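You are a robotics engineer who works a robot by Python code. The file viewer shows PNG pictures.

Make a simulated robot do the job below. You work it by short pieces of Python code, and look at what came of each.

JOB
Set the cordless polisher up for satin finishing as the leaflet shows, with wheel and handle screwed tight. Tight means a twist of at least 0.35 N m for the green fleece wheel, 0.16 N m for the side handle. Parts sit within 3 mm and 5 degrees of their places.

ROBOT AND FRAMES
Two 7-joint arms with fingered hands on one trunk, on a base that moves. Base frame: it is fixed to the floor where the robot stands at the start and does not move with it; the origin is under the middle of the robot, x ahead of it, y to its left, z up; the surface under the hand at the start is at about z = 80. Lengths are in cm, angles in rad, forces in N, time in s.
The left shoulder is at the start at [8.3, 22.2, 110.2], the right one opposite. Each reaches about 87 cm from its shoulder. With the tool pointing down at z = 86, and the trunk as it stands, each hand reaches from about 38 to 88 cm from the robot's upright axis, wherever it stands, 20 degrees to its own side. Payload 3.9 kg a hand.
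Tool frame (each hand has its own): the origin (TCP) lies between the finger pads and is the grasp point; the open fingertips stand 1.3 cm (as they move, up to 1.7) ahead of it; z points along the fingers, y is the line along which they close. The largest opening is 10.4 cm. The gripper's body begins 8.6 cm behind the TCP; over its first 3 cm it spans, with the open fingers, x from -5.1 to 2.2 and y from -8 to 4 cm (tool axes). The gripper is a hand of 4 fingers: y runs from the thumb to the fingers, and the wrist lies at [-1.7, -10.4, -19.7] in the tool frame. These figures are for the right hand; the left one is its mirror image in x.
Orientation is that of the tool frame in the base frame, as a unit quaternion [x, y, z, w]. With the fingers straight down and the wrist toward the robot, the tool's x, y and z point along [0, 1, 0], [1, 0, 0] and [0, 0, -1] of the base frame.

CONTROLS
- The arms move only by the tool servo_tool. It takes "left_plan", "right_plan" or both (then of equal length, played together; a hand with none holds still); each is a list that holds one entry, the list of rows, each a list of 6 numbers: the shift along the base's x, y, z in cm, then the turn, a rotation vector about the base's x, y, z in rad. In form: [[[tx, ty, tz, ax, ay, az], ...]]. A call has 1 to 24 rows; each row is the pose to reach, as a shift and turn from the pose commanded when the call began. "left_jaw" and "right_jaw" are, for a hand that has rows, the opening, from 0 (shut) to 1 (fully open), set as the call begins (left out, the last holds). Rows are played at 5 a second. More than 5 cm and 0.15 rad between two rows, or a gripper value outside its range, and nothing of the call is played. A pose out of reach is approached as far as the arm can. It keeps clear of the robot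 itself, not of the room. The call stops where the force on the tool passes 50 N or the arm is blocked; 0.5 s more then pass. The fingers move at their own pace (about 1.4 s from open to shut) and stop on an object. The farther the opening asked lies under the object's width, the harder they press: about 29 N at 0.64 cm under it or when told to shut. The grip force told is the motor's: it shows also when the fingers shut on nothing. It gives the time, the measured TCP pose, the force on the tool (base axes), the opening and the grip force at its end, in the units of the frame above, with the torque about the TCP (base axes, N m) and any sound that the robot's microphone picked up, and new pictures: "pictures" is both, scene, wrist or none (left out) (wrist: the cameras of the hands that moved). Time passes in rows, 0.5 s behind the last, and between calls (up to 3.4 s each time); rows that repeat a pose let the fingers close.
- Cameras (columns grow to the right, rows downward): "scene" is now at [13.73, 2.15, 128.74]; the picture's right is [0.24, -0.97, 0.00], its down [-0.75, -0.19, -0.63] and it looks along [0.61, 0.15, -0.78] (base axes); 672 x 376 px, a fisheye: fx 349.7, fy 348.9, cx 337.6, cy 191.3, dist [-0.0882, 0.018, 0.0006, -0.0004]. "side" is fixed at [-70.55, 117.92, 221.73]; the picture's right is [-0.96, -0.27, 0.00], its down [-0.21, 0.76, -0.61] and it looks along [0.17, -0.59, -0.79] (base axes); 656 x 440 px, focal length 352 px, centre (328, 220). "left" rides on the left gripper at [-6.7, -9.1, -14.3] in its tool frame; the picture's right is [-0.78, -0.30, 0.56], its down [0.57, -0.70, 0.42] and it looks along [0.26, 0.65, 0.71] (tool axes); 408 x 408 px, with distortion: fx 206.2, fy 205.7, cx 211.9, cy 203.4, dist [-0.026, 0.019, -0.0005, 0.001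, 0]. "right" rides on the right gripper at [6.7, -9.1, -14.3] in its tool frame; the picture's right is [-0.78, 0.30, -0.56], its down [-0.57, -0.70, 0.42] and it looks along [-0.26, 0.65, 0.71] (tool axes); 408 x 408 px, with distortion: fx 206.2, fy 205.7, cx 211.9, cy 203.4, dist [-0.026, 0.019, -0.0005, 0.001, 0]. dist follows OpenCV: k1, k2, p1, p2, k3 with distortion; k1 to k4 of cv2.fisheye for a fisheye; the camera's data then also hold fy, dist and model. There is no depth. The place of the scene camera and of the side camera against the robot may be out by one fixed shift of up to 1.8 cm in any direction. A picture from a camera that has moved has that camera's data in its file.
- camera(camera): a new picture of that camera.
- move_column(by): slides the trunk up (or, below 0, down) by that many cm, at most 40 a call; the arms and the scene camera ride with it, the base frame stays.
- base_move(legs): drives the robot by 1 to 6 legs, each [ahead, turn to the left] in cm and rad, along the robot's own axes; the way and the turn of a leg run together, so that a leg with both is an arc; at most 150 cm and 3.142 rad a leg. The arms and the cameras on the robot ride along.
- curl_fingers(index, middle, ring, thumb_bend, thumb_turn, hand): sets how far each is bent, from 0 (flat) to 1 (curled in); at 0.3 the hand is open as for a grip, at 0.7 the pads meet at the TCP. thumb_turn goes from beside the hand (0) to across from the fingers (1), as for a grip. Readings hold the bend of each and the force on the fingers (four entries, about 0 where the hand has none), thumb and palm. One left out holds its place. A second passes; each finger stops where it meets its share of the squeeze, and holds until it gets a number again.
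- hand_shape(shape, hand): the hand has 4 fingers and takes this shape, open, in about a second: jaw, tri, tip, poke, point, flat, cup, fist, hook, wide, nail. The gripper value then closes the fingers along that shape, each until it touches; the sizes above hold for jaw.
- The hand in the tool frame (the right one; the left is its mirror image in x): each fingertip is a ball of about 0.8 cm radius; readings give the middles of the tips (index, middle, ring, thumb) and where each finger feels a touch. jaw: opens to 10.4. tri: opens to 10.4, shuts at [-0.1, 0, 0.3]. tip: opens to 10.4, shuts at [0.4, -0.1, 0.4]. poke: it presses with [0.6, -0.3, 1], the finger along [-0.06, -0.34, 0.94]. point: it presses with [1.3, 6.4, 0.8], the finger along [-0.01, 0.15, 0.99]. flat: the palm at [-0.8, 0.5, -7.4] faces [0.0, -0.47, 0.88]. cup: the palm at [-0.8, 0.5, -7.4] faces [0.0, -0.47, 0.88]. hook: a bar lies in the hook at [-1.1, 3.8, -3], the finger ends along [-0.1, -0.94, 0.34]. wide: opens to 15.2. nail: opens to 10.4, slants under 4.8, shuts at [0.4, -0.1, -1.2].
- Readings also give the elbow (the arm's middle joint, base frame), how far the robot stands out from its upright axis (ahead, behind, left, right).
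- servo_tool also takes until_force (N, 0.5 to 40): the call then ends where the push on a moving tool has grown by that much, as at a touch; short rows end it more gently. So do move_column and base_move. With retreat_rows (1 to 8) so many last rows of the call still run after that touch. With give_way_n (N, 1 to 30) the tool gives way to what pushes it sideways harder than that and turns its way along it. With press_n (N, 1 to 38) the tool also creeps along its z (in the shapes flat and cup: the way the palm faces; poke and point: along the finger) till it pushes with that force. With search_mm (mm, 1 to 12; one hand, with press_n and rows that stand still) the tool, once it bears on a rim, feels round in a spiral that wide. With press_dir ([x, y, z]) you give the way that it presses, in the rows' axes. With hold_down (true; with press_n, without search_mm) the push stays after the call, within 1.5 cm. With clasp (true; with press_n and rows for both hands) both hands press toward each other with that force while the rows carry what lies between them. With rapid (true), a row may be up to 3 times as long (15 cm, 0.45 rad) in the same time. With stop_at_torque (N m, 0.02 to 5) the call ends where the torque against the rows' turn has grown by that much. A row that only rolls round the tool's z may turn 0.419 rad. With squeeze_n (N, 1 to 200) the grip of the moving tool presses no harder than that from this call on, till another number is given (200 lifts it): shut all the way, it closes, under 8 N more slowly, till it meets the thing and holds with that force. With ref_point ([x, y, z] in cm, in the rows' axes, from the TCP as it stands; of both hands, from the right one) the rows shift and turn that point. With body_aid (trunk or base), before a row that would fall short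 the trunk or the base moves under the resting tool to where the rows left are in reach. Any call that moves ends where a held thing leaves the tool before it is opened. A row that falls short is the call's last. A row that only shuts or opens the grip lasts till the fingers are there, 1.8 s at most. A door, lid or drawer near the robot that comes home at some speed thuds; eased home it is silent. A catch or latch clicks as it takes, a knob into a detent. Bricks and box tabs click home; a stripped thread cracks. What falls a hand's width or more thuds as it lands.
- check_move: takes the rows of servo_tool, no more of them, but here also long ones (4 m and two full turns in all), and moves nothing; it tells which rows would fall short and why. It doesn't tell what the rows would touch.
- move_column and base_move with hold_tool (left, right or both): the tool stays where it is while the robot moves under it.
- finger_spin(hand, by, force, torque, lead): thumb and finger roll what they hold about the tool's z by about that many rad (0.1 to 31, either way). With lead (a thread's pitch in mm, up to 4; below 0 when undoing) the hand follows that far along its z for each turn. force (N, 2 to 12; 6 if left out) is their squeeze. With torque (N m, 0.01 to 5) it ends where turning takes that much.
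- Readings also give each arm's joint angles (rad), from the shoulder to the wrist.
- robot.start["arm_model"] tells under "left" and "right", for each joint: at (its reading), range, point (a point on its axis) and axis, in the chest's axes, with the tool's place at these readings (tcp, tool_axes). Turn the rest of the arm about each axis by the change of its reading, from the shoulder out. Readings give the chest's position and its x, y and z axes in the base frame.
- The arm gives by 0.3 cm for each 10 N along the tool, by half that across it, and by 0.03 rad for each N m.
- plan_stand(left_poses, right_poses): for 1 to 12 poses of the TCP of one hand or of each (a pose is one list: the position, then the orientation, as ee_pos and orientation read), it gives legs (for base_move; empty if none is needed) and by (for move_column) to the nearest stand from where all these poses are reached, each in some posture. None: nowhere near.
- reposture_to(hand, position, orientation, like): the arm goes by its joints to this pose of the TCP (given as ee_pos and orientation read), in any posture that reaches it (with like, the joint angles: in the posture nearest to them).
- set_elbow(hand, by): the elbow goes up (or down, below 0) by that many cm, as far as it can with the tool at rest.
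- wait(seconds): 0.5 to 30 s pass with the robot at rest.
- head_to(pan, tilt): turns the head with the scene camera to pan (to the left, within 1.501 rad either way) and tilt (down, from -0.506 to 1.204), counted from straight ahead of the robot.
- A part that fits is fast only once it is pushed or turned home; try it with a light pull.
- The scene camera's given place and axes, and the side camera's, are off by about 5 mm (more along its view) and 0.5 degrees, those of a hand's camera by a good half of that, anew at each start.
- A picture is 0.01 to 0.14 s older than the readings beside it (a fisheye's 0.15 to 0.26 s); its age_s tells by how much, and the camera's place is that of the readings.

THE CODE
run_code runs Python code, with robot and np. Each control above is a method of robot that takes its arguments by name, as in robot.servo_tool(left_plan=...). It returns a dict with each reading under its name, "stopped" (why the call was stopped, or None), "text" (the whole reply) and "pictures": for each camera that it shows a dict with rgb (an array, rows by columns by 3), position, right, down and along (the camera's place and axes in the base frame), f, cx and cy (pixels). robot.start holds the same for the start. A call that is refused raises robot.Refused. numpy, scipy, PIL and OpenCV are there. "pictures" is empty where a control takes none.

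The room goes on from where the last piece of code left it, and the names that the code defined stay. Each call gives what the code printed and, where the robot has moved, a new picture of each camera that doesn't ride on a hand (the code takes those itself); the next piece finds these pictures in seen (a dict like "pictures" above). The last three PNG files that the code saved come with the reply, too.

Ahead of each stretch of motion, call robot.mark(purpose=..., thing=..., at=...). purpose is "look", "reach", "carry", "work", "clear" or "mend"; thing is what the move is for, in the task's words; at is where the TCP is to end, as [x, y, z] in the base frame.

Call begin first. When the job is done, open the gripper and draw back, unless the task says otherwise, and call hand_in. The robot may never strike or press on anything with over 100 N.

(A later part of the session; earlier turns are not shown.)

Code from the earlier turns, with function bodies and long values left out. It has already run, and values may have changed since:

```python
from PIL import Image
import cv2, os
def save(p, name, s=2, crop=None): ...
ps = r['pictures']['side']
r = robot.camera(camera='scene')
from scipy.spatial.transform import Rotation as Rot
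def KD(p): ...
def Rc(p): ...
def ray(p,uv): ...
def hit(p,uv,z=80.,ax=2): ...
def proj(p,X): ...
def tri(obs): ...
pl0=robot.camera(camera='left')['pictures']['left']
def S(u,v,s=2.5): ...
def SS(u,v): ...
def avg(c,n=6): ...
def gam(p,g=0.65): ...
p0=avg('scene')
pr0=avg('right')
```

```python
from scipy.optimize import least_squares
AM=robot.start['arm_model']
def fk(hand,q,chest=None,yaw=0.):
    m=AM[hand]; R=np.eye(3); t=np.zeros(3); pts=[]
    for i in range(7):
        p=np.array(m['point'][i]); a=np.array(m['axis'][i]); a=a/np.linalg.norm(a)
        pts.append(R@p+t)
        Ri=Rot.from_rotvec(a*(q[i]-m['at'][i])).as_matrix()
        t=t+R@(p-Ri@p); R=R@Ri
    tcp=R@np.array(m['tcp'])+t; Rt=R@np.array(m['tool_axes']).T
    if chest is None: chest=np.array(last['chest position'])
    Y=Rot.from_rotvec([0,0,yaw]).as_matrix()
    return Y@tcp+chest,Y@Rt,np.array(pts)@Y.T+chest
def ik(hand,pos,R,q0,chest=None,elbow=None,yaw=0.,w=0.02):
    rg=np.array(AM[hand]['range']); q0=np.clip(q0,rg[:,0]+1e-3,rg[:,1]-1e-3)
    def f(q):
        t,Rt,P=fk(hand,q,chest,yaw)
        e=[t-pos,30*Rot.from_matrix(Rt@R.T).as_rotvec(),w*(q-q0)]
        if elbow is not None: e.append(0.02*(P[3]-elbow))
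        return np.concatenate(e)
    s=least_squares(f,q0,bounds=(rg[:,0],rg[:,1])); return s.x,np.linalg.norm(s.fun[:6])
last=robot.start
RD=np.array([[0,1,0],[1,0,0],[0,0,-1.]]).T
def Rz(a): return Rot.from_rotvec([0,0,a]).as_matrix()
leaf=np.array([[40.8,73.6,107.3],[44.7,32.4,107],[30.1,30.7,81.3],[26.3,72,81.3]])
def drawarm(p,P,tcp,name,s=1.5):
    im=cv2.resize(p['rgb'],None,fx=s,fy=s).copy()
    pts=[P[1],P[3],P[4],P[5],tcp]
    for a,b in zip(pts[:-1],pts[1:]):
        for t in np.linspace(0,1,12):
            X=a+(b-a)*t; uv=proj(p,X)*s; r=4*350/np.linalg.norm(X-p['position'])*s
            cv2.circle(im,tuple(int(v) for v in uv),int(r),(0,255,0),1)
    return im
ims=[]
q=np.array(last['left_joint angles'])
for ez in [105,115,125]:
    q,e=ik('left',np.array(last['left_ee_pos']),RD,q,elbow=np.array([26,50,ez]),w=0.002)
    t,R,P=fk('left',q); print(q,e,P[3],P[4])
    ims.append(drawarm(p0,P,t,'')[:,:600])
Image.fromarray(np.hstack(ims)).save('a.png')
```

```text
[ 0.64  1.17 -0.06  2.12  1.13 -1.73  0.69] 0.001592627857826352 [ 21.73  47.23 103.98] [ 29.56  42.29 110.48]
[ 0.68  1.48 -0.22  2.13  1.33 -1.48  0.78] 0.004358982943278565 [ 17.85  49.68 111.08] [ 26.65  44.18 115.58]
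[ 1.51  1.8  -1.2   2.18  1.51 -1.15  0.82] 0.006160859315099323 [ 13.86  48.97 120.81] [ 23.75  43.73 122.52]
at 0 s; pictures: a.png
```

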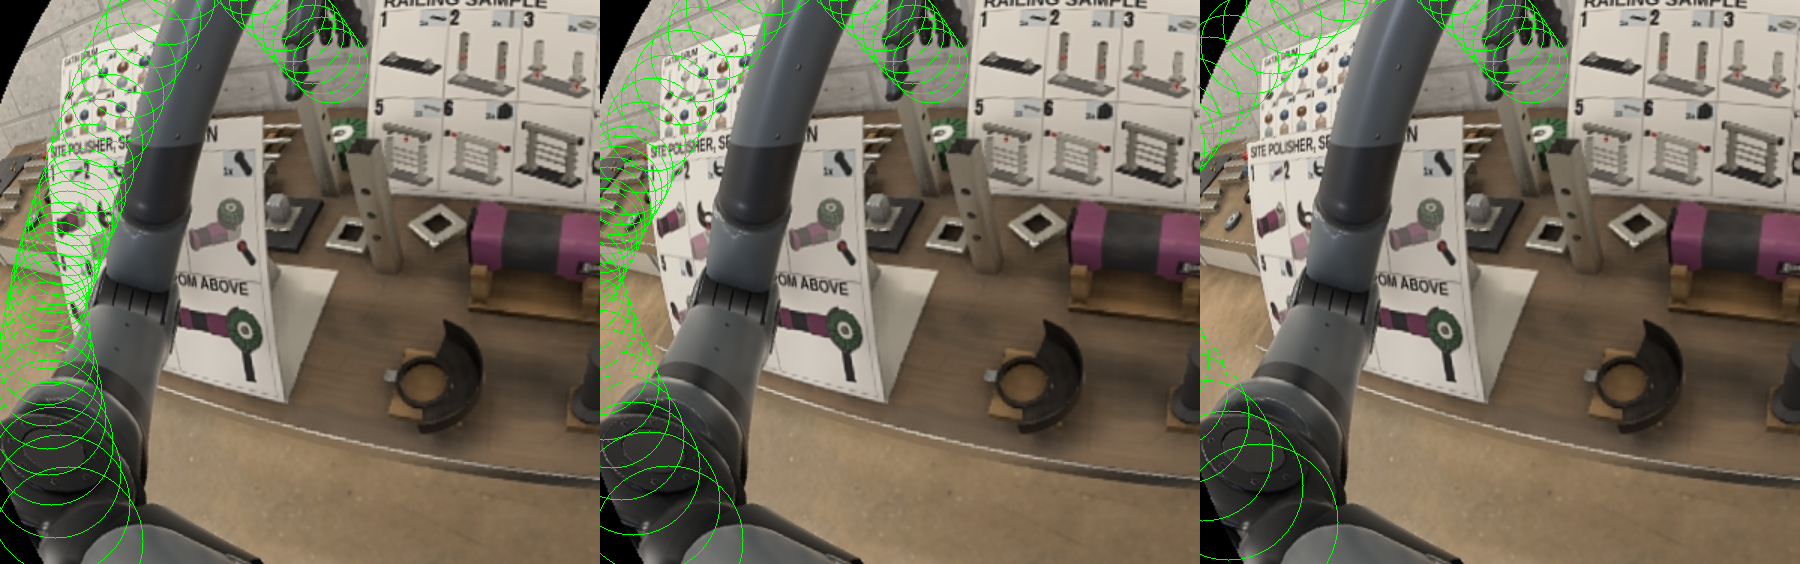

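```python
robot.mark(purpose='look',thing='leaflet',at=list(last['left_ee_pos']))
last=robot.set_elbow(hand='left',by=17)
print(last['text'])
last=robot.head_to(pan=0.85,tilt=0.70)
p1=avg('scene',8)
def rectify(p,quad,W=1600,H=1150):
    u,v=np.meshgrid(np.linspace(-.03,1.03,W),np.linspace(-.03,1.03,H))
    X=(quad[0]*((1-u)*(1-v))[...,None]+quad[1]*(u*(1-v))[...,None]+quad[2]*(u*v)[...,None]+quad[3]*((1-u)*v)[...,None])
    uv=proj(p,X.reshape(-1,3)).reshape(H,W,2).astype(np.float32)
    return cv2.remap(p['rgb'],uv[...,0],uv[...,1],cv2.INTER_LANCZOS4)
Image.fromarray(rectify(p1,leaf)).save('a.png')
save(p1,'b.png',2.5)
```

```text
clock: 1.8
left_ee_pos: [54.96, 30.72, 106.77]
left_orientation: [0.707, 0.707, 0.0, -0.001]
left_force: [-0.6, 0.0, 0.3]
left_wrist_torque: [0.01, 0.03, 0.01]
left_opening: 10.38
left_grasp_force: 0.0
left_shape: jaw
left_bend: [0.3, 0.3, 0.3, 0.3, 0.98]
left_finger forces: [0.1, 0.1, 0.1, 0.1, 0.0, 0.0]
left_fingertips: [[-1.2, 5.95, 0.25], [1.15, 5.95, 0.41], [3.55, 6.01, 0.06], [-0.06, -5.98, 0.11]]
left_joint angles: [0.766, 1.604, -0.351, 2.136, 1.408, -1.372, 0.796]
left_elbow: [16.49, 50.04, 114.44]
right_ee_pos: [49.48, -10.55, 116.44]
right_orientation: [0.708, 0.707, 0.0, 0.001]
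right_force: [1.0, -0.1, 0.2]
right_wrist_torque: [-0.02, 0.0, 0.04]
right_opening: 10.37
right_grasp_force: 0.1
right_shape: jaw
right_bend: [0.3, 0.3, 0.3, 0.3, 0.98]
right_finger forces: [0.0, 0.0, 0.0, 0.0, 0.0, 0.0]
right_fingertips: [[1.22, 5.9, 0.27], [-1.08, 6.01, 0.45], [-3.52, 5.91, -0.03], [0.07, -6.03, 0.09]]
right_joint angles: [1.545, 1.148, -0.674, 1.805, -1.759, 1.817, -2.222]
right_elbow: [29.82, -40.62, 119.3]
trunk travel left (down, up): [-55.0, 39.0]
robot x, y, heading: [-0.49, 0.44, 0.002]
stands out: [62.8, 23.5, 56.7, 48.4]
chest position: [0.0, 0.09, 109.72]
chest axes: [[1.0, 0.0, -0.0002], [0.0, 1.0, -0.0001], [0.0002, 0.0001, 1.0]]
head pan, tilt: [0.241, 0.89]
at 3 s; pictures: scene, side, a.png, b.png
```

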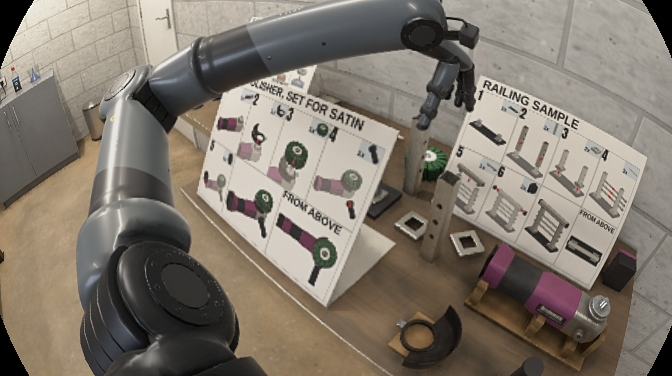

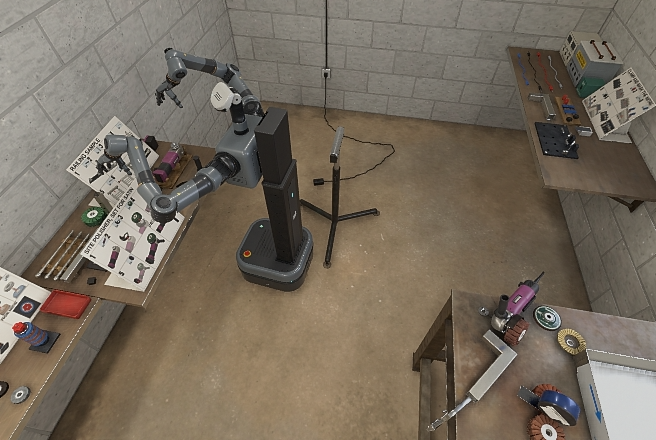

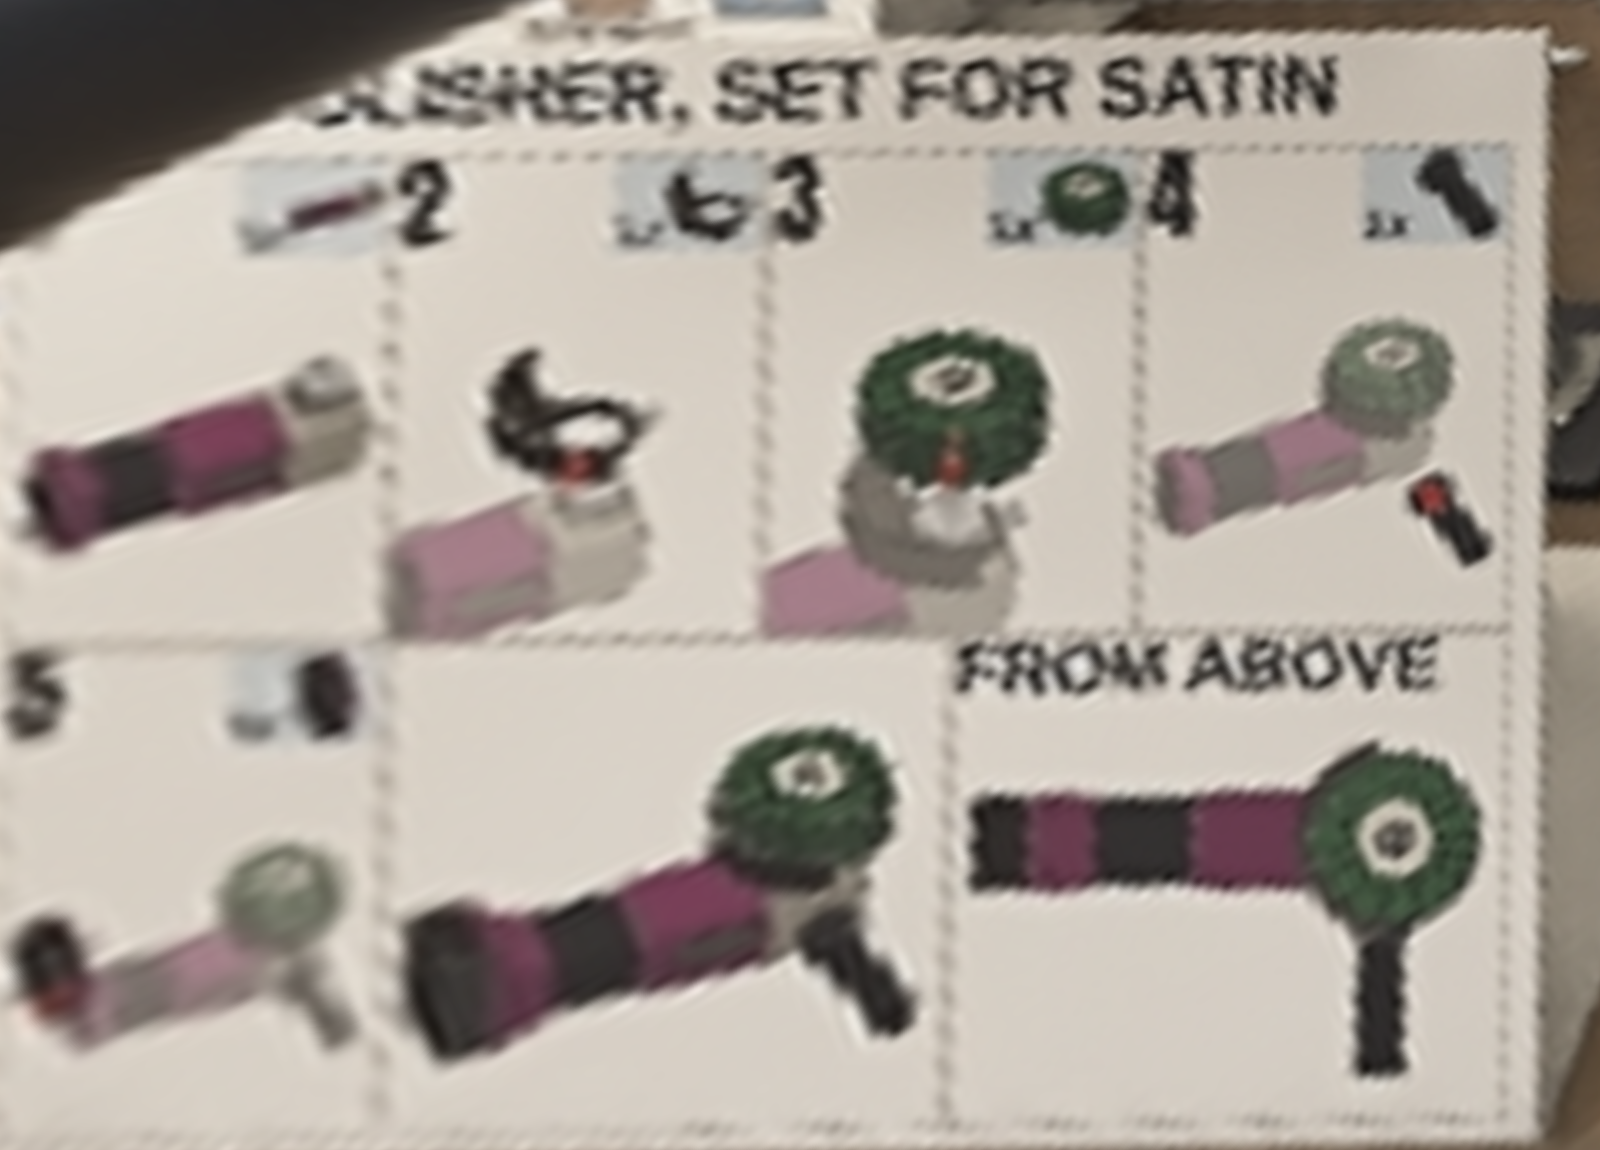

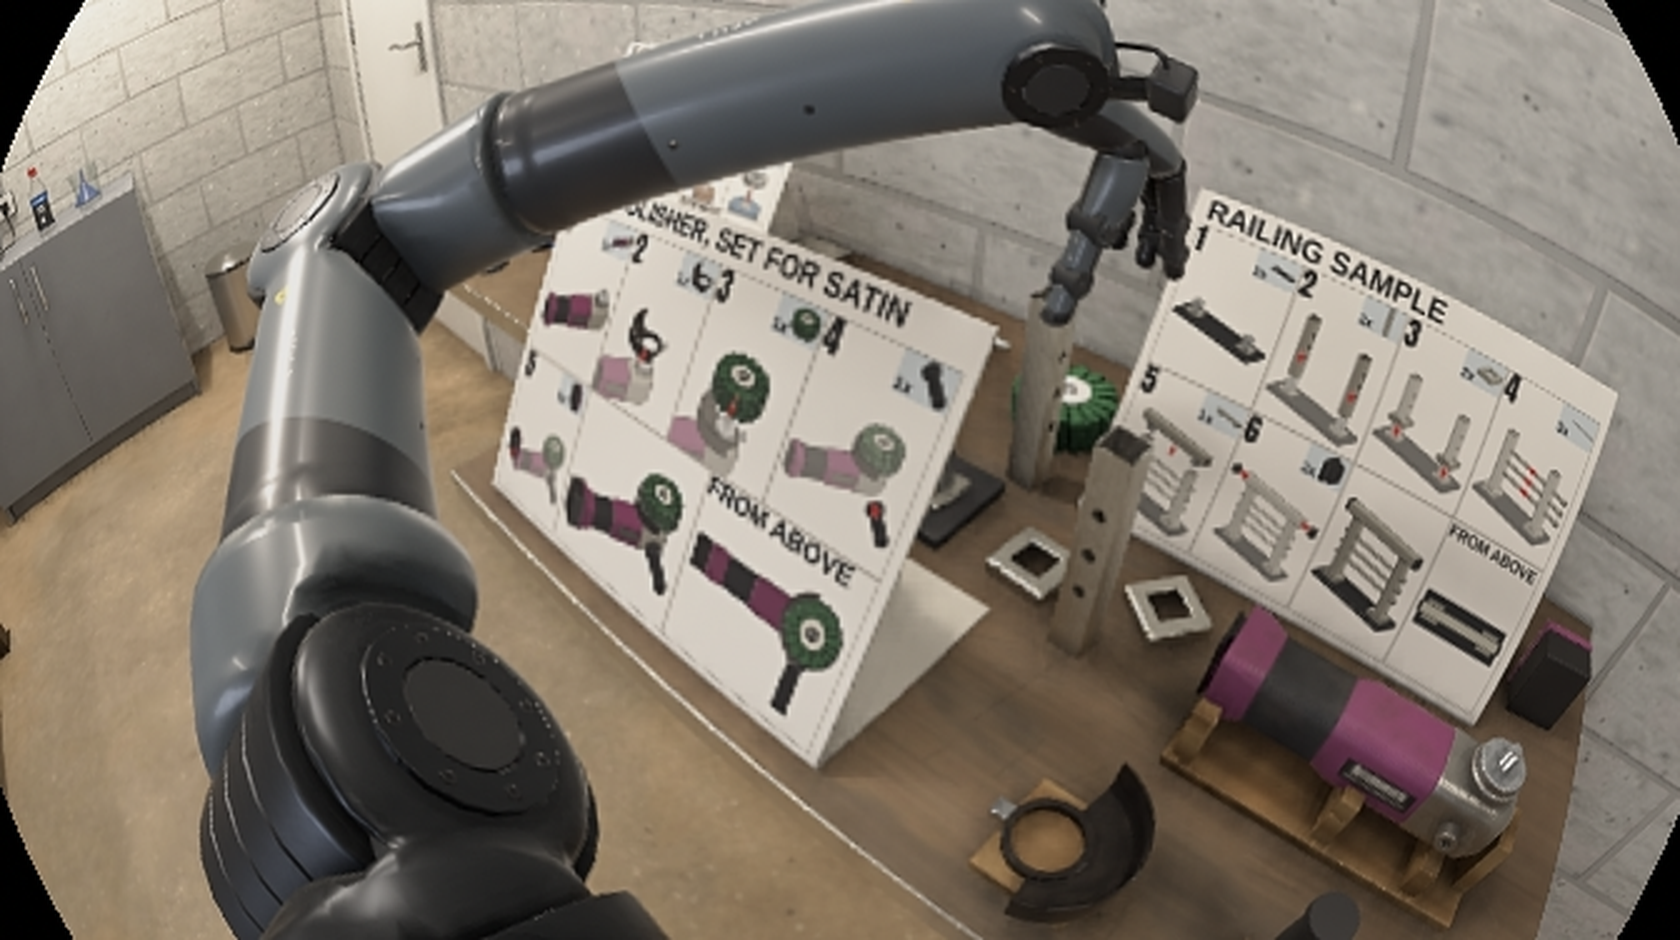

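```python
print(last['text'][-300:]); print({k:v for k,v in p1.items() if k!='rgb'})
def rect2(p,quad,u0,u1,v0,v1,W=1200):
    H=int(W*(v1-v0)*29.6/((u1-u0)*41.4))
    u,v=np.meshgrid(np.linspace(u0,u1,W),np.linspace(v0,v1,H))
    X=(quad[0]*((1-u)*(1-v))[...,None]+quad[1]*(u*(1-v))[...,None]+quad[2]*(u*v)[...,None]+quad[3]*((1-u)*v)[...,None])
    uv=proj(p,X.reshape(-1,3)).reshape(H,W,2).astype(np.float32)
    return cv2.remap(p['rgb'],uv[...,0],uv[...,1],cv2.INTER_CUBIC)
a=rect2(p1,leaf,.58,1.0,.6,1.0,900); b=rect2(p0,leaf,.58,1.0,.6,1.0,900)
Image.fromarray(gam(np.hstack([a,b]))).save('a.png')
a=rect2(p1,leaf,.2,.75,.2,.6,1400)
Image.fromarray(gam(a)).save('b.png')
save(gam(p1),'c.png',8,(380,230,560,376))
```

```text
ht_elbow: [29.73, -40.85, 119.27]
trunk travel left (down, up): [-55.0, 39.0]
robot x, y, heading: [-0.49, 0.44, 0.002]
stands out: [62.8, 23.5, 56.7, 48.4]
chest position: [-0.01, 0.09, 109.72]
chest axes: [[1.0, 0.0, -0.0001], [0.0, 1.0, -0.0001], [0.0001, 0.0001, 1.0]]
head pan, tilt: [0.85, 0.7]
{'position': array([ 11.72,   7.62, 130.51]), 'right': array([ 0.75, -0.66, -0.  ]), 'down': array([-0.43, -0.48, -0.76]), 'along': array([ 0.5 ,  0.57, -0.64]), 'f': 349.7, 'cx': 337.6, 'cy': 191.3, 'fy': 348.9, 'dist': array([-0.09,  0.02,  0.  , -0.  ]), 'model': 'fisheye', 'age_s': 0.2}
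at 3 s; pictures: a.png, b.png, c.png
```

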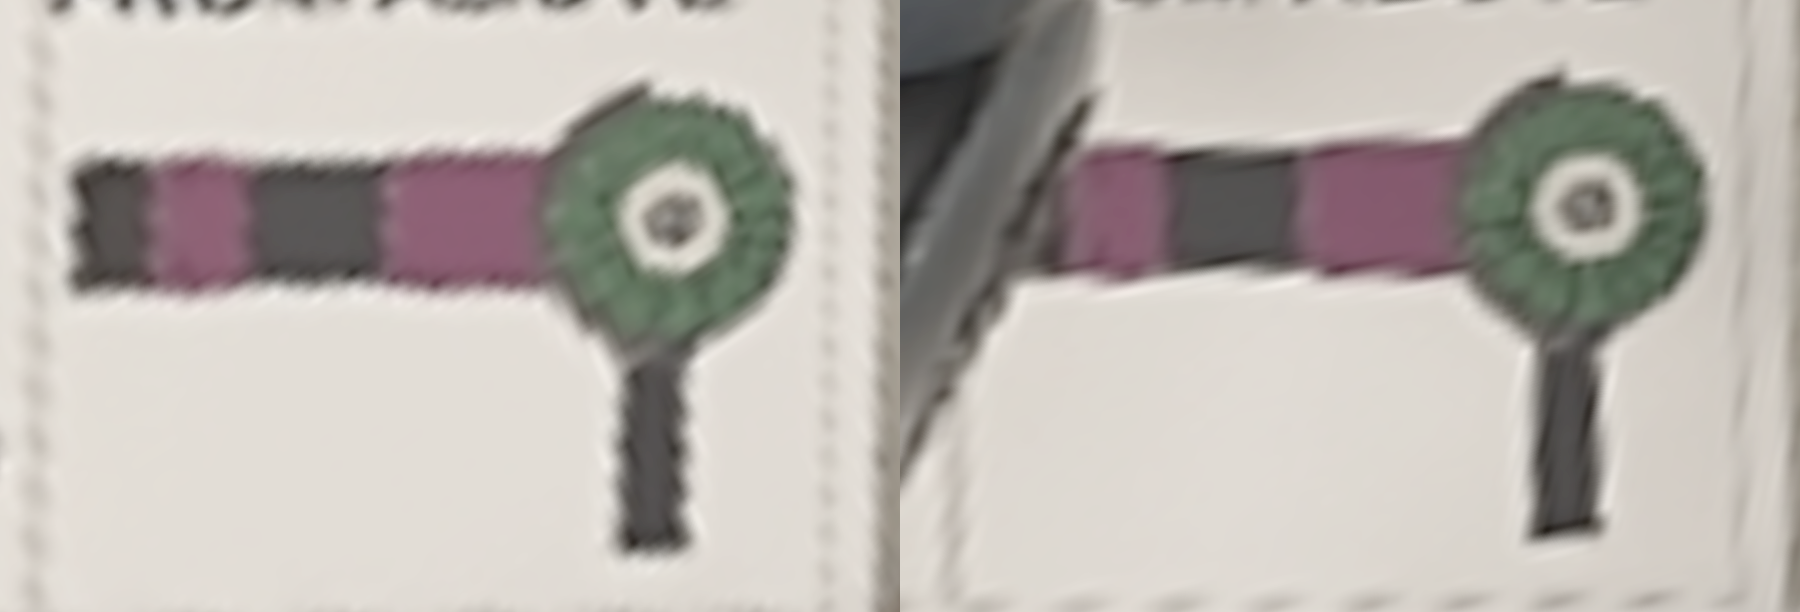

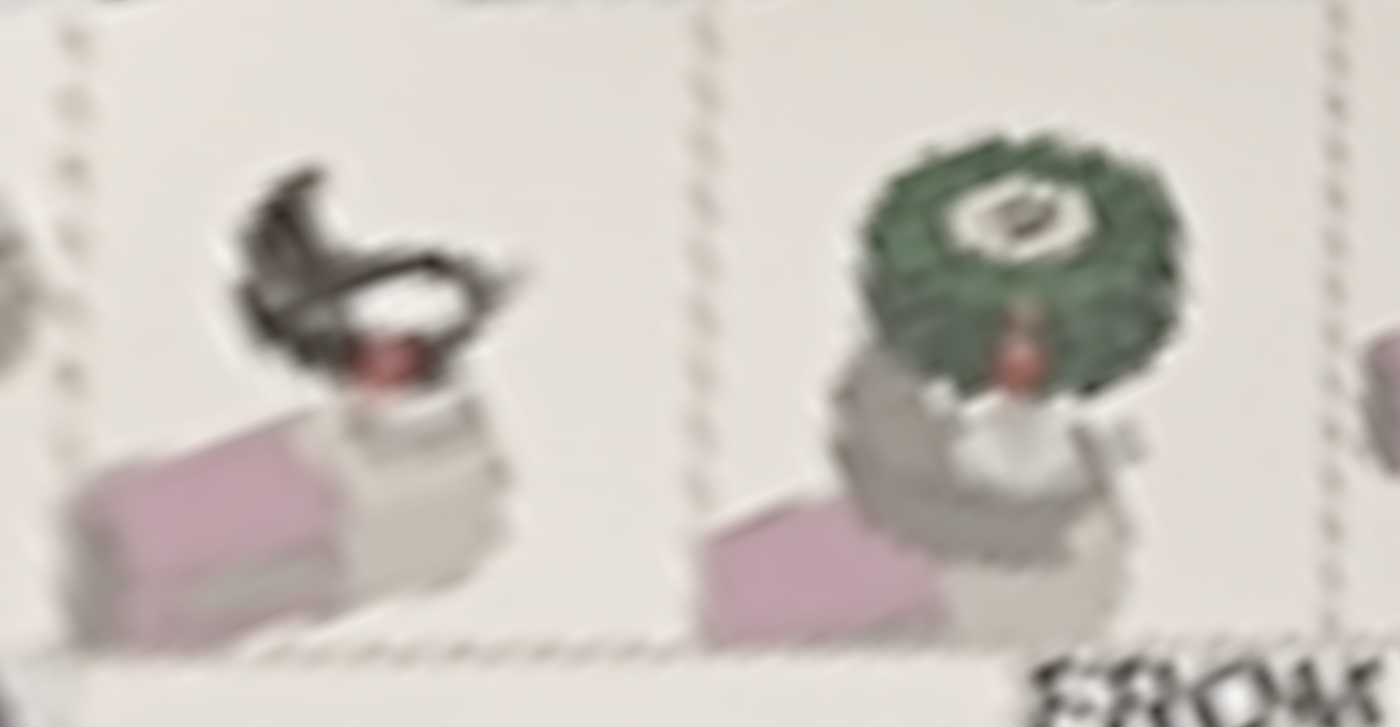

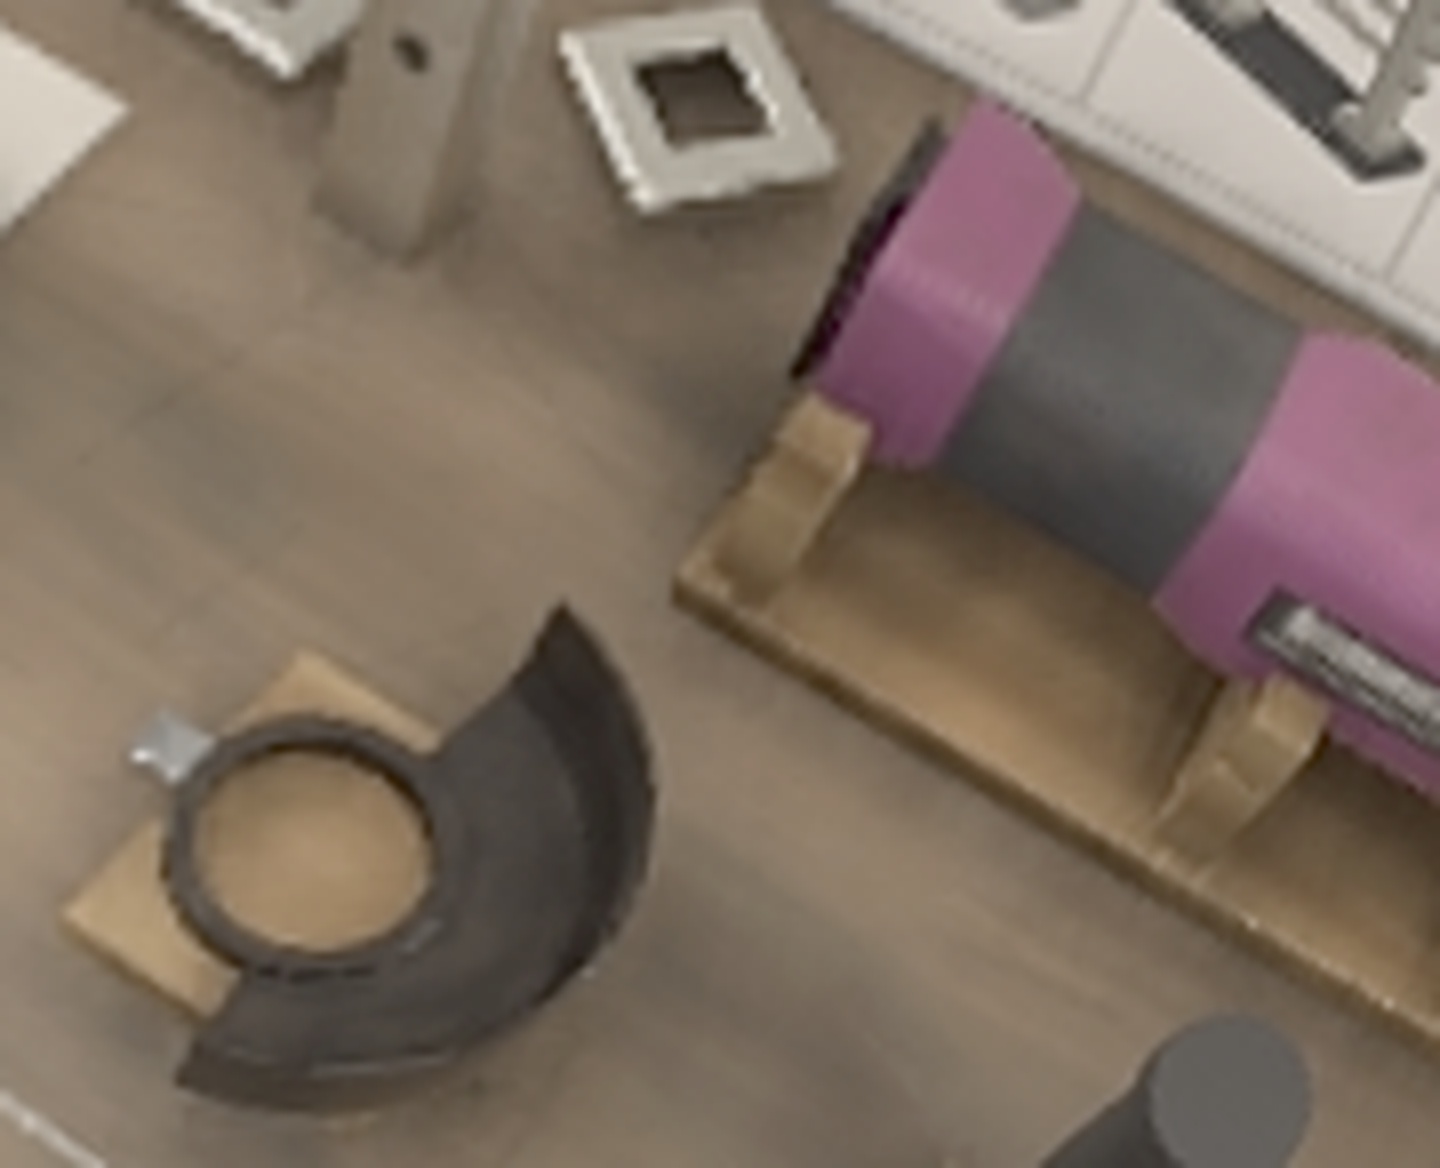

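```python
def pose(r,h): return np.array(r[h+'_ee_pos'],float),Rot.from_quat(r[h+'_orientation']).as_matrix()
def tips(r,h):
    t,R=pose(r,h); return np.array(r[h+'_fingertips'])@R.T+t
def view(p,box,s,lines=(),g=0.7,grid=10,dots=()):
    x0,y0,x1,y1=[int(v) for v in box]
    im=np.array(Image.fromarray(gam(p,g)).crop((x0,y0,x1,y1)).resize(((x1-x0)*s,(y1-y0)*s),Image.BICUBIC)).copy()
    T=lambda uv:((np.array(uv)-[x0,y0]+.5)*s-.5)
    if grid:
        for x in range((x0//grid+1)*grid,x1,grid):
            X=int(round(T([x,0])[0])); cv2.line(im,(X,0),(X,8),(255,255,0),1); cv2.putText(im,str(x),(X-12,20),0,.4,(255,255,0),1)
        for y in range((y0//grid+1)*grid,y1,grid):
            Y=int(round(T([0,y])[1])); cv2.line(im,(0,Y),(8,Y),(255,255,0),1); cv2.putText(im,str(y),(10,Y+4),0,.4,(255,255,0),1)
    cols=[(0,255,0),(255,0,0),(0,255,255),(255,255,0),(255,0,255),(80,120,255)]
    for i,L in enumerate(lines):
        uv=T(proj(p,np.array(L)))
        cv2.polylines(im,[np.round(uv*16).astype(np.int32)],False,cols[i%6],1,cv2.LINE_AA,4)
    for X in dots:
        uv=T(proj(p,np.array(X))); cv2.circle(im,tuple(int(v*16) for v in uv),40,(255,0,0),1,cv2.LINE_AA,4)
    return im
def circ(c,r,n=(0,0,1),a0=0,a1=2*np.pi,N=60):
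    n=np.array(n,float);n/=np.linalg.norm(n)
    u=np.array([1.,0,0]) if abs(n[0])<.8 else np.array([0,1.,0]); u=u-n*(u@n);u/=np.linalg.norm(u);v=np.cross(n,u)
    a=np.linspace(a0,a1,N); return np.array(c)+r*(np.cos(a)[:,None]*u+np.sin(a)[:,None]*v)
def balls(p,T,r=.8): return [circ(t,r,t-p['position']) for t in T]
def out(name,*ims):
    H=max(i.shape[0] for i in ims)
    Image.fromarray(np.hstack([np.pad(i,((0,H-i.shape[0]),(0,4),(0,0))) for i in ims])).save(name)
TL=tips(robot.start,'left');TR=tips(robot.start,'right')
out('a.png',view(p0,(180,0,260,80),7,balls(p0,TL)),view(p0,(490,0,570,80),7,balls(p0,TR)),view(p1,(405,60,485,140),7,balls(p1,TL)))
out('b.png',view(pr0,(150,150,300,350),4,balls(pr0,TR)),view(pl0,(120,150,270,350),4,balls(pl0,TL)))
```

```text
at 3 s; pictures: a.png, b.png
```

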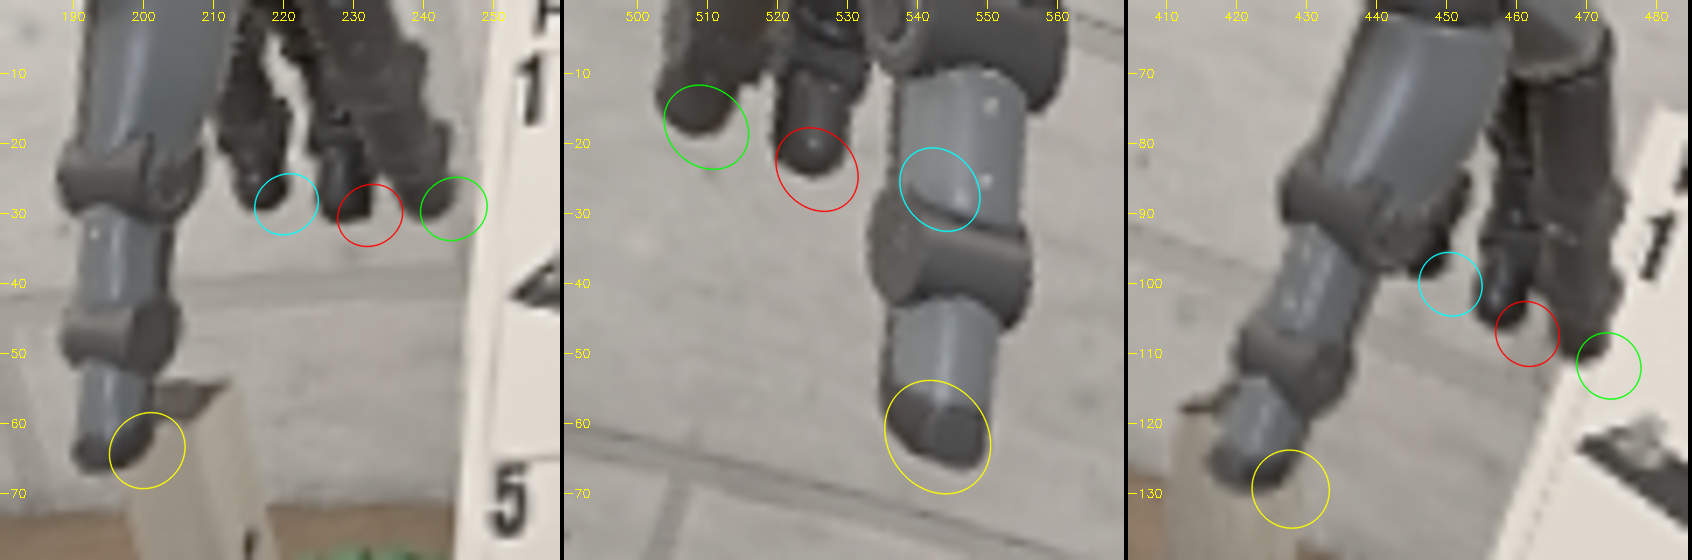

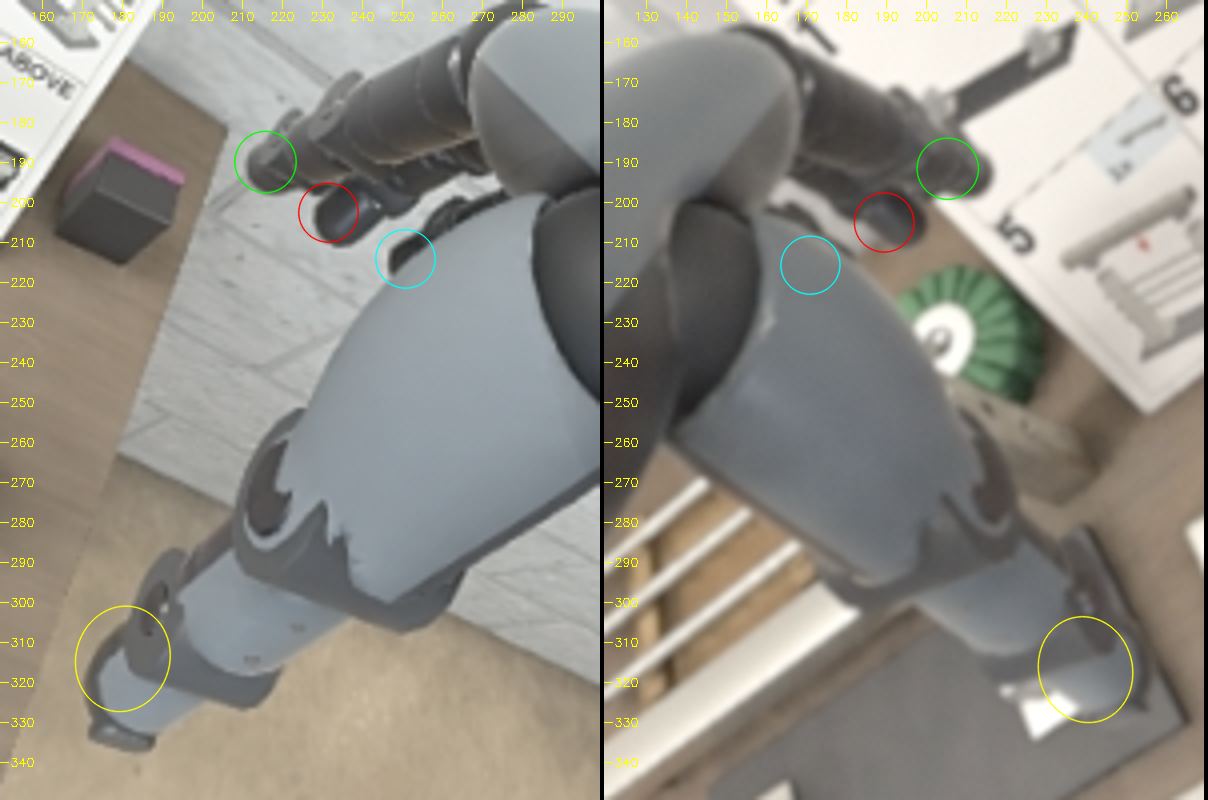

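```python
pl0=avg('left',4)
def hom_match(pa,pb,quad,n=60,W=830,H=590):
    # match on a rectified plane; returns pixel pairs
    def grid(): 
        u,v=np.meshgrid(np.linspace(0,1,W),np.linspace(0,1,H)); return u,v
    def X(u,v): return (quad[0]*((1-u)*(1-v))[...,None]+quad[1]*(u*(1-v))[...,None]+quad[2]*(u*v)[...,None]+quad[3]*((1-u)*v)[...,None])
    u,v=grid(); P=X(u,v).reshape(-1,3); ims=[];ok=[]
    for p in (pa,pb):
        uv=proj(p,P).reshape(H,W,2).astype(np.float32)
        g=cv2.cvtColor(p['rgb'],cv2.COLOR_RGB2GRAY)
        ims.append(cv2.GaussianBlur(cv2.remap(g,uv[...,0],uv[...,1],cv2.INTER_CUBIC),(0,0),2))
        ok.append((uv[...,0]>3)&(uv[...,1]>3)&(uv[...,0]<g.shape[1]-4)&(uv[...,1]<g.shape[0]-4)&(((P-p['position'])@p['along']).reshape(H,W)>0))
    m=cv2.erode((ok[0]&ok[1]).astype(np.uint8),np.ones((71,71)),borderValue=0)
    c=cv2.goodFeaturesToTrack(ims[0],n,0.02,40,mask=m,blockSize=15)
    res=[]
    if c is None: return res
    h=28;s=36
    for x,y in c.reshape(-1,2).astype(int):
        t=ims[0][y-h:y+h+1,x-h:x+h+1]; x0=max(0,x-h-s);y0=max(0,y-h-s)
        r=cv2.matchTemplate(ims[1][y0:y+h+s+1,x0:x+h+s+1],t,cv2.TM_CCOEFF_NORMED)
        j,i=np.unravel_index(r.argmax(),r.shape)
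        if r[j,i]<0.88 or not(0<i<r.shape[1]-1 and 0<j<r.shape[0]-1): continue
        dx=(r[j,i-1]-r[j,i+1])/(2*(r[j,i-1]-2*r[j,i]+r[j,i+1])); dy=(r[j-1,i]-r[j+1,i])/(2*(r[j-1,i]-2*r[j,i]+r[j+1,i]))
        x2=x0+i+h+dx;y2=y0+j+h+dy
        res.append((proj(pa,X(np.array(x/(W-1)),np.array(y/(H-1)))),proj(pb,X(np.array(x2/(W-1)),np.array(y2/(H-1))))))
    return res
print(tri([(p1,S(1203,190)),(pl0,S(372,365))]),tri([(p1,S(1617,394)),(pr0,S(535,291))]),tri([(p0,S(1102,362)),(pr0,S(367,536))]), hit(pl0,S(640,633),81))
rail=np.array([[79.5,36.5,107],[82.7,-4.9,107],[68.4,-6.5,81.1],[65,34.6,81.1]])
PV=dict(p0=p0,p1=p1,pr0=pr0,pl0=pl0)
M={}
for a,b in [('p0','pr0'),('p0','pl0'),('p1','pr0'),('p1','pl0'),('p0','p1'),('pl0','pr0')]:
    M[a,b]=hom_match(PV[a],PV[b],rail); print(a,b,len(M[a,b]))
```

```text
(array([ 67.78,  32.2 , 110.95]), [array([ 1. , -0.3]), array([-0.1,  1.9])]) (array([ 84.47,  -5.01, 106.42]), [array([1. , 2.3]), array([-0.6, -2.4])]) (array([68.41, -6.56, 81.11]), [array([1. , 0.4]), array([-0.6, -0.7])]) [63.65 34.13 81.  ]
p0 pr0 56
p0 pl0 59
p1 pr0 57
p1 pl0 58
p0 p1 60
pl0 pr0 56
at 3 s; pictures: none, as the robot has not moved
```

```python
from scipy.sparse import lil_matrix
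CAMOF=dict(p0='scene',p1='scene',pr0='right',pl0='left')
CAL=np.zeros(21)
def cor(p,cam,c=None):
    c=CAL if c is None else c
    o={'scene':0,'left':6,'right':12}[cam]
    R=Rc(p); R2=R@Rot.from_rotvec(c[o:o+3]).as_matrix()
    q=dict(p); q['position']=np.array(p['position'])+R@c[o+3:o+6]+(c[18:21] if cam=='scene' else 0)
    q['right'],q['down'],q['along']=R2.T; return q
def C(n): return cor(PV[n],CAMOF[n])
SIG=np.array([.005]*3+[.3,.3,.5]+([.003]*3+[.2,.2,.3])*2+[.9]*3)
KNOWN=[('p0',TL[3],(195.5,61.5)),('p0',TL[0],(240,26)),('p0',TL[1],(229,27)),('p0',TL[2],(216.5,25)),('p0',TR[3],(543,59)),('p0',TR[0],(508.5,12.5)),('p0',TR[1],(525,18.5)),('p1',TL[3],(423,124.5)),('p1',TL[0],(469,106)),('p1',TL[1],(457.5,102))]
def epi(pa,pb,A,B):
    da=ray(pa,A);db=ray(pb,B);b=pb['position']-pa['position']
    na=np.cross(b,da);nb=np.cross(b,db)
    e=np.sum(na*db,1); return e/np.sqrt(np.sum(na**2,1)/pb['f']**2+np.sum(nb**2,1)/pa['f']**2)
def tri_many(ps_,UV):
    A=0;b=0
    for p,uv in zip(ps_,UV):
        d=ray(p,uv);Mx=np.eye(3)-d[:,:,None]*d[:,None,:];A=A+Mx;b=b+Mx@p['position']
    return np.linalg.solve(A,b[...,None])[...,0]
M2={}
TRACKS=[]  # lists of (view,uv)
PLANE={}   # pair matches lying on one plane
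for k,v in M.items(): PLANE['rail',k[0],k[1]]=np.array(v)
def solve_cal(verbose=True):
    global CAL
    names=sorted({k[0] for k in PLANE}); x0=[]
    base={}
    for n in names:
        Xs=np.vstack([tri_many([C(k[1]),C(k[2])],[v[:,0],v[:,1]]) for k,v in PLANE.items() if k[0]==n and np.linalg.norm(PV[k[1]]['position']-PV[k[2]]['position'])>10])
        c=np.median(Xs,0); U,s,Vt=np.linalg.svd(Xs-c,full_matrices=False); base[n]=(c,Vt)
    def f(x,det=False):
        c=x[:21]*SIG; V={n:cor(PV[n],CAMOF[n],c) for n in PV}; e=[x[:21]];D={}
        for n,X,uv in KNOWN: e.append((proj(V[n],X)-uv)/3.)
        for k,v in PLANE.items():
            i=21+3*names.index(k[0]); c0,Vt=base[k[0]]; nn=Vt[2]+.02*(x[i]*Vt[0]+x[i+1]*Vt[1]); c1=c0+x[i+2]*Vt[2]
            pa,pb=V[k[1]],V[k[2]]; d=ray(pa,v[:,0]); X=pa['position']+d*(((c1-pa['position'])@nn)/(d@nn))[:,None]
            r=(proj(pb,X)-v[:,1]).ravel(); D[k]=r; r=r/.5; e.append(r/np.sqrt(np.sqrt(1+r*r))*.6)
        for j,t in enumerate(TRACKS):
            A=np.zeros((3,3));b=np.zeros(3)
            for n,uv in t:
                d=ray(V[n],uv);Mx=np.eye(3)-np.outer(d,d);A+=Mx;b+=Mx@V[n]['position']
            X=np.linalg.solve(A,b); r=np.concatenate([proj(V[n],X)-uv for n,uv in t]); D[j]=r; e.append(r/.7)
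        return D if det else np.concatenate(e)
    s=least_squares(f,np.r_[CAL/SIG,np.zeros(3*len(names))]); CAL=s.x[:21]*SIG
    if verbose:
        print('cal/sig',s.x[:21]); print('post sd',np.sqrt(np.diag(np.linalg.inv(s.jac.T@s.jac)))[:21])
        print({k:round(float(np.median(np.abs(r))),2) for k,r in f(s.x,True).items()})
TRACKS+=[[('p0',S(1166,553)),('pr0',S(312,735)),('p1',S(1450,925))],[('p0',S(1112,472)),('pr0',S(268,684)),('p1',S(1446,840))],[('p0',S(1200,232)),('pr0',S(518,455))],[('p0',S(562,452)),('pl0',S(770,808)),('p1',S(991,609))]]
solve_cal()
def T3(*o): 
    X,r=tri([(C(n),uv) for n,uv in o]); return X,np.round(np.abs(r).max(),1)
for t in TRACKS: print(T3(*t))
print(T3(('p0',S(1102,362)),('pr0',S(367,536)),('p1',S(1475,724))))
print(T3(('p0',S(1012,590)),('pr0',S(15,855)),('p1',S(1333,915))))
```

```text
cal/sig [ 0.08  0.69  0.55  0.78  1.17 -0.82 -0.34 -0.99  0.26 -1.61 -0.09 -1.24 -0.2   0.23 -0.74 -1.14  0.29  1.43  0.69  0.   -0.83]
post sd [0.36 0.46 0.43 0.48 0.78 0.49 0.83 0.81 0.57 0.76 0.65 0.69 0.8  0.74 0.59 0.76 0.71 0.59 0.29 0.29 0.4 ]
{('rail', 'p0', 'pr0'): 0.06, ('rail', 'p0', 'pl0'): 0.11, ('rail', 'p1', 'pr0'): 0.05, ('rail', 'p1', 'pl0'): 0.08, ('rail', 'p0', 'p1'): 0.08, ('rail', 'pl0', 'pr0'): 0.07, 0: 0.19, 1: 0.16, 2: 0.09, 3: 0.2}
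(array([ 49.38, -12.19,  81.74]), np.float64(0.5))
(array([49.83, -6.53, 88.06]), np.float64(0.4))
(array([ 91.63, -17.46,  81.35]), np.float64(0.2))
(array([49.06, 32.13, 80.44]), np.float64(0.6))
(array([68.3 , -6.89, 80.93]), np.float64(0.5))
(array([37.49, -1.04, 92.06]), np.float64(0.8))
at 3 s; pictures: none, as the robot has not moved
```

```python
def Z(box,s): return lambda u,v:[box[0]+(u+.5)/s-.5,box[1]+(v+.5)/s-.5]
A0=Z((245,200),8);A1=Z((380,230),8)
print('far tip',T3(('p0',A0(410,102)),('p1',A1(562,600))))
print('near tip',T3(('p0',A0(272,668)),('p1',A1(203,1048))))
print('lug',T3(('p0',A0(122,402)),('p1',A1(170,742))))
print('block',T3(('p0',A0(110,603)),('p1',A1(63,912))),T3(('p0',A0(205,258)),('p1',A1(303,648))))
def topview(p,x0,x1,y0,y1,z,s=50,g=.6):
    X,Y=np.meshgrid(np.arange(x1,x0,-1/s),np.arange(y1,y0,-1/s),indexing='ij')
    uv=proj(p,np.c_[X.ravel(),Y.ravel(),np.full(X.size,z)]).reshape(*X.shape,2).astype(np.float32)
    im=cv2.remap(gam(p,g),uv[...,0],uv[...,1],cv2.INTER_CUBIC)
    for x in range(int(np.ceil(x0)),int(x1)+1):
        r=int(round((x1-x)*s)); cv2.putText(im,str(x),(2,r+4),0,.4,(255,255,0),1)
        for y in range(int(np.ceil(y0)),int(y1)+1): cv2.circle(im,(int(round((y1-y)*s)),r),1,(0,255,0),-1)
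    for y in range(int(np.ceil(y0)),int(y1)+1): cv2.putText(im,str(y),(int((y1-y)*s)-7,12),0,.4,(255,255,0),1)
    return im
out('a.png',topview(C('p0'),28,45,8,24,83),topview(C('p1'),28,45,8,24,83))
out('b.png',topview(C('p0'),48,60,-12,-1,92),topview(C('p1'),48,60,-12,-1,92),topview(C('pr0'),48,60,-12,-1,92))
```

```text
far tip (array([42.24, 15.13, 85.18]), np.float64(0.1))
near tip (array([30.06, 13.71, 85.95]), np.float64(0.0))
lug (array([35.97, 19.3 , 82.38]), np.float64(0.0))
block (array([32.12, 18.31, 81.63]), np.float64(0.1)) (array([39.73, 18.98, 81.95]), np.float64(0.1))
at 3 s; pictures: a.png, b.png
```

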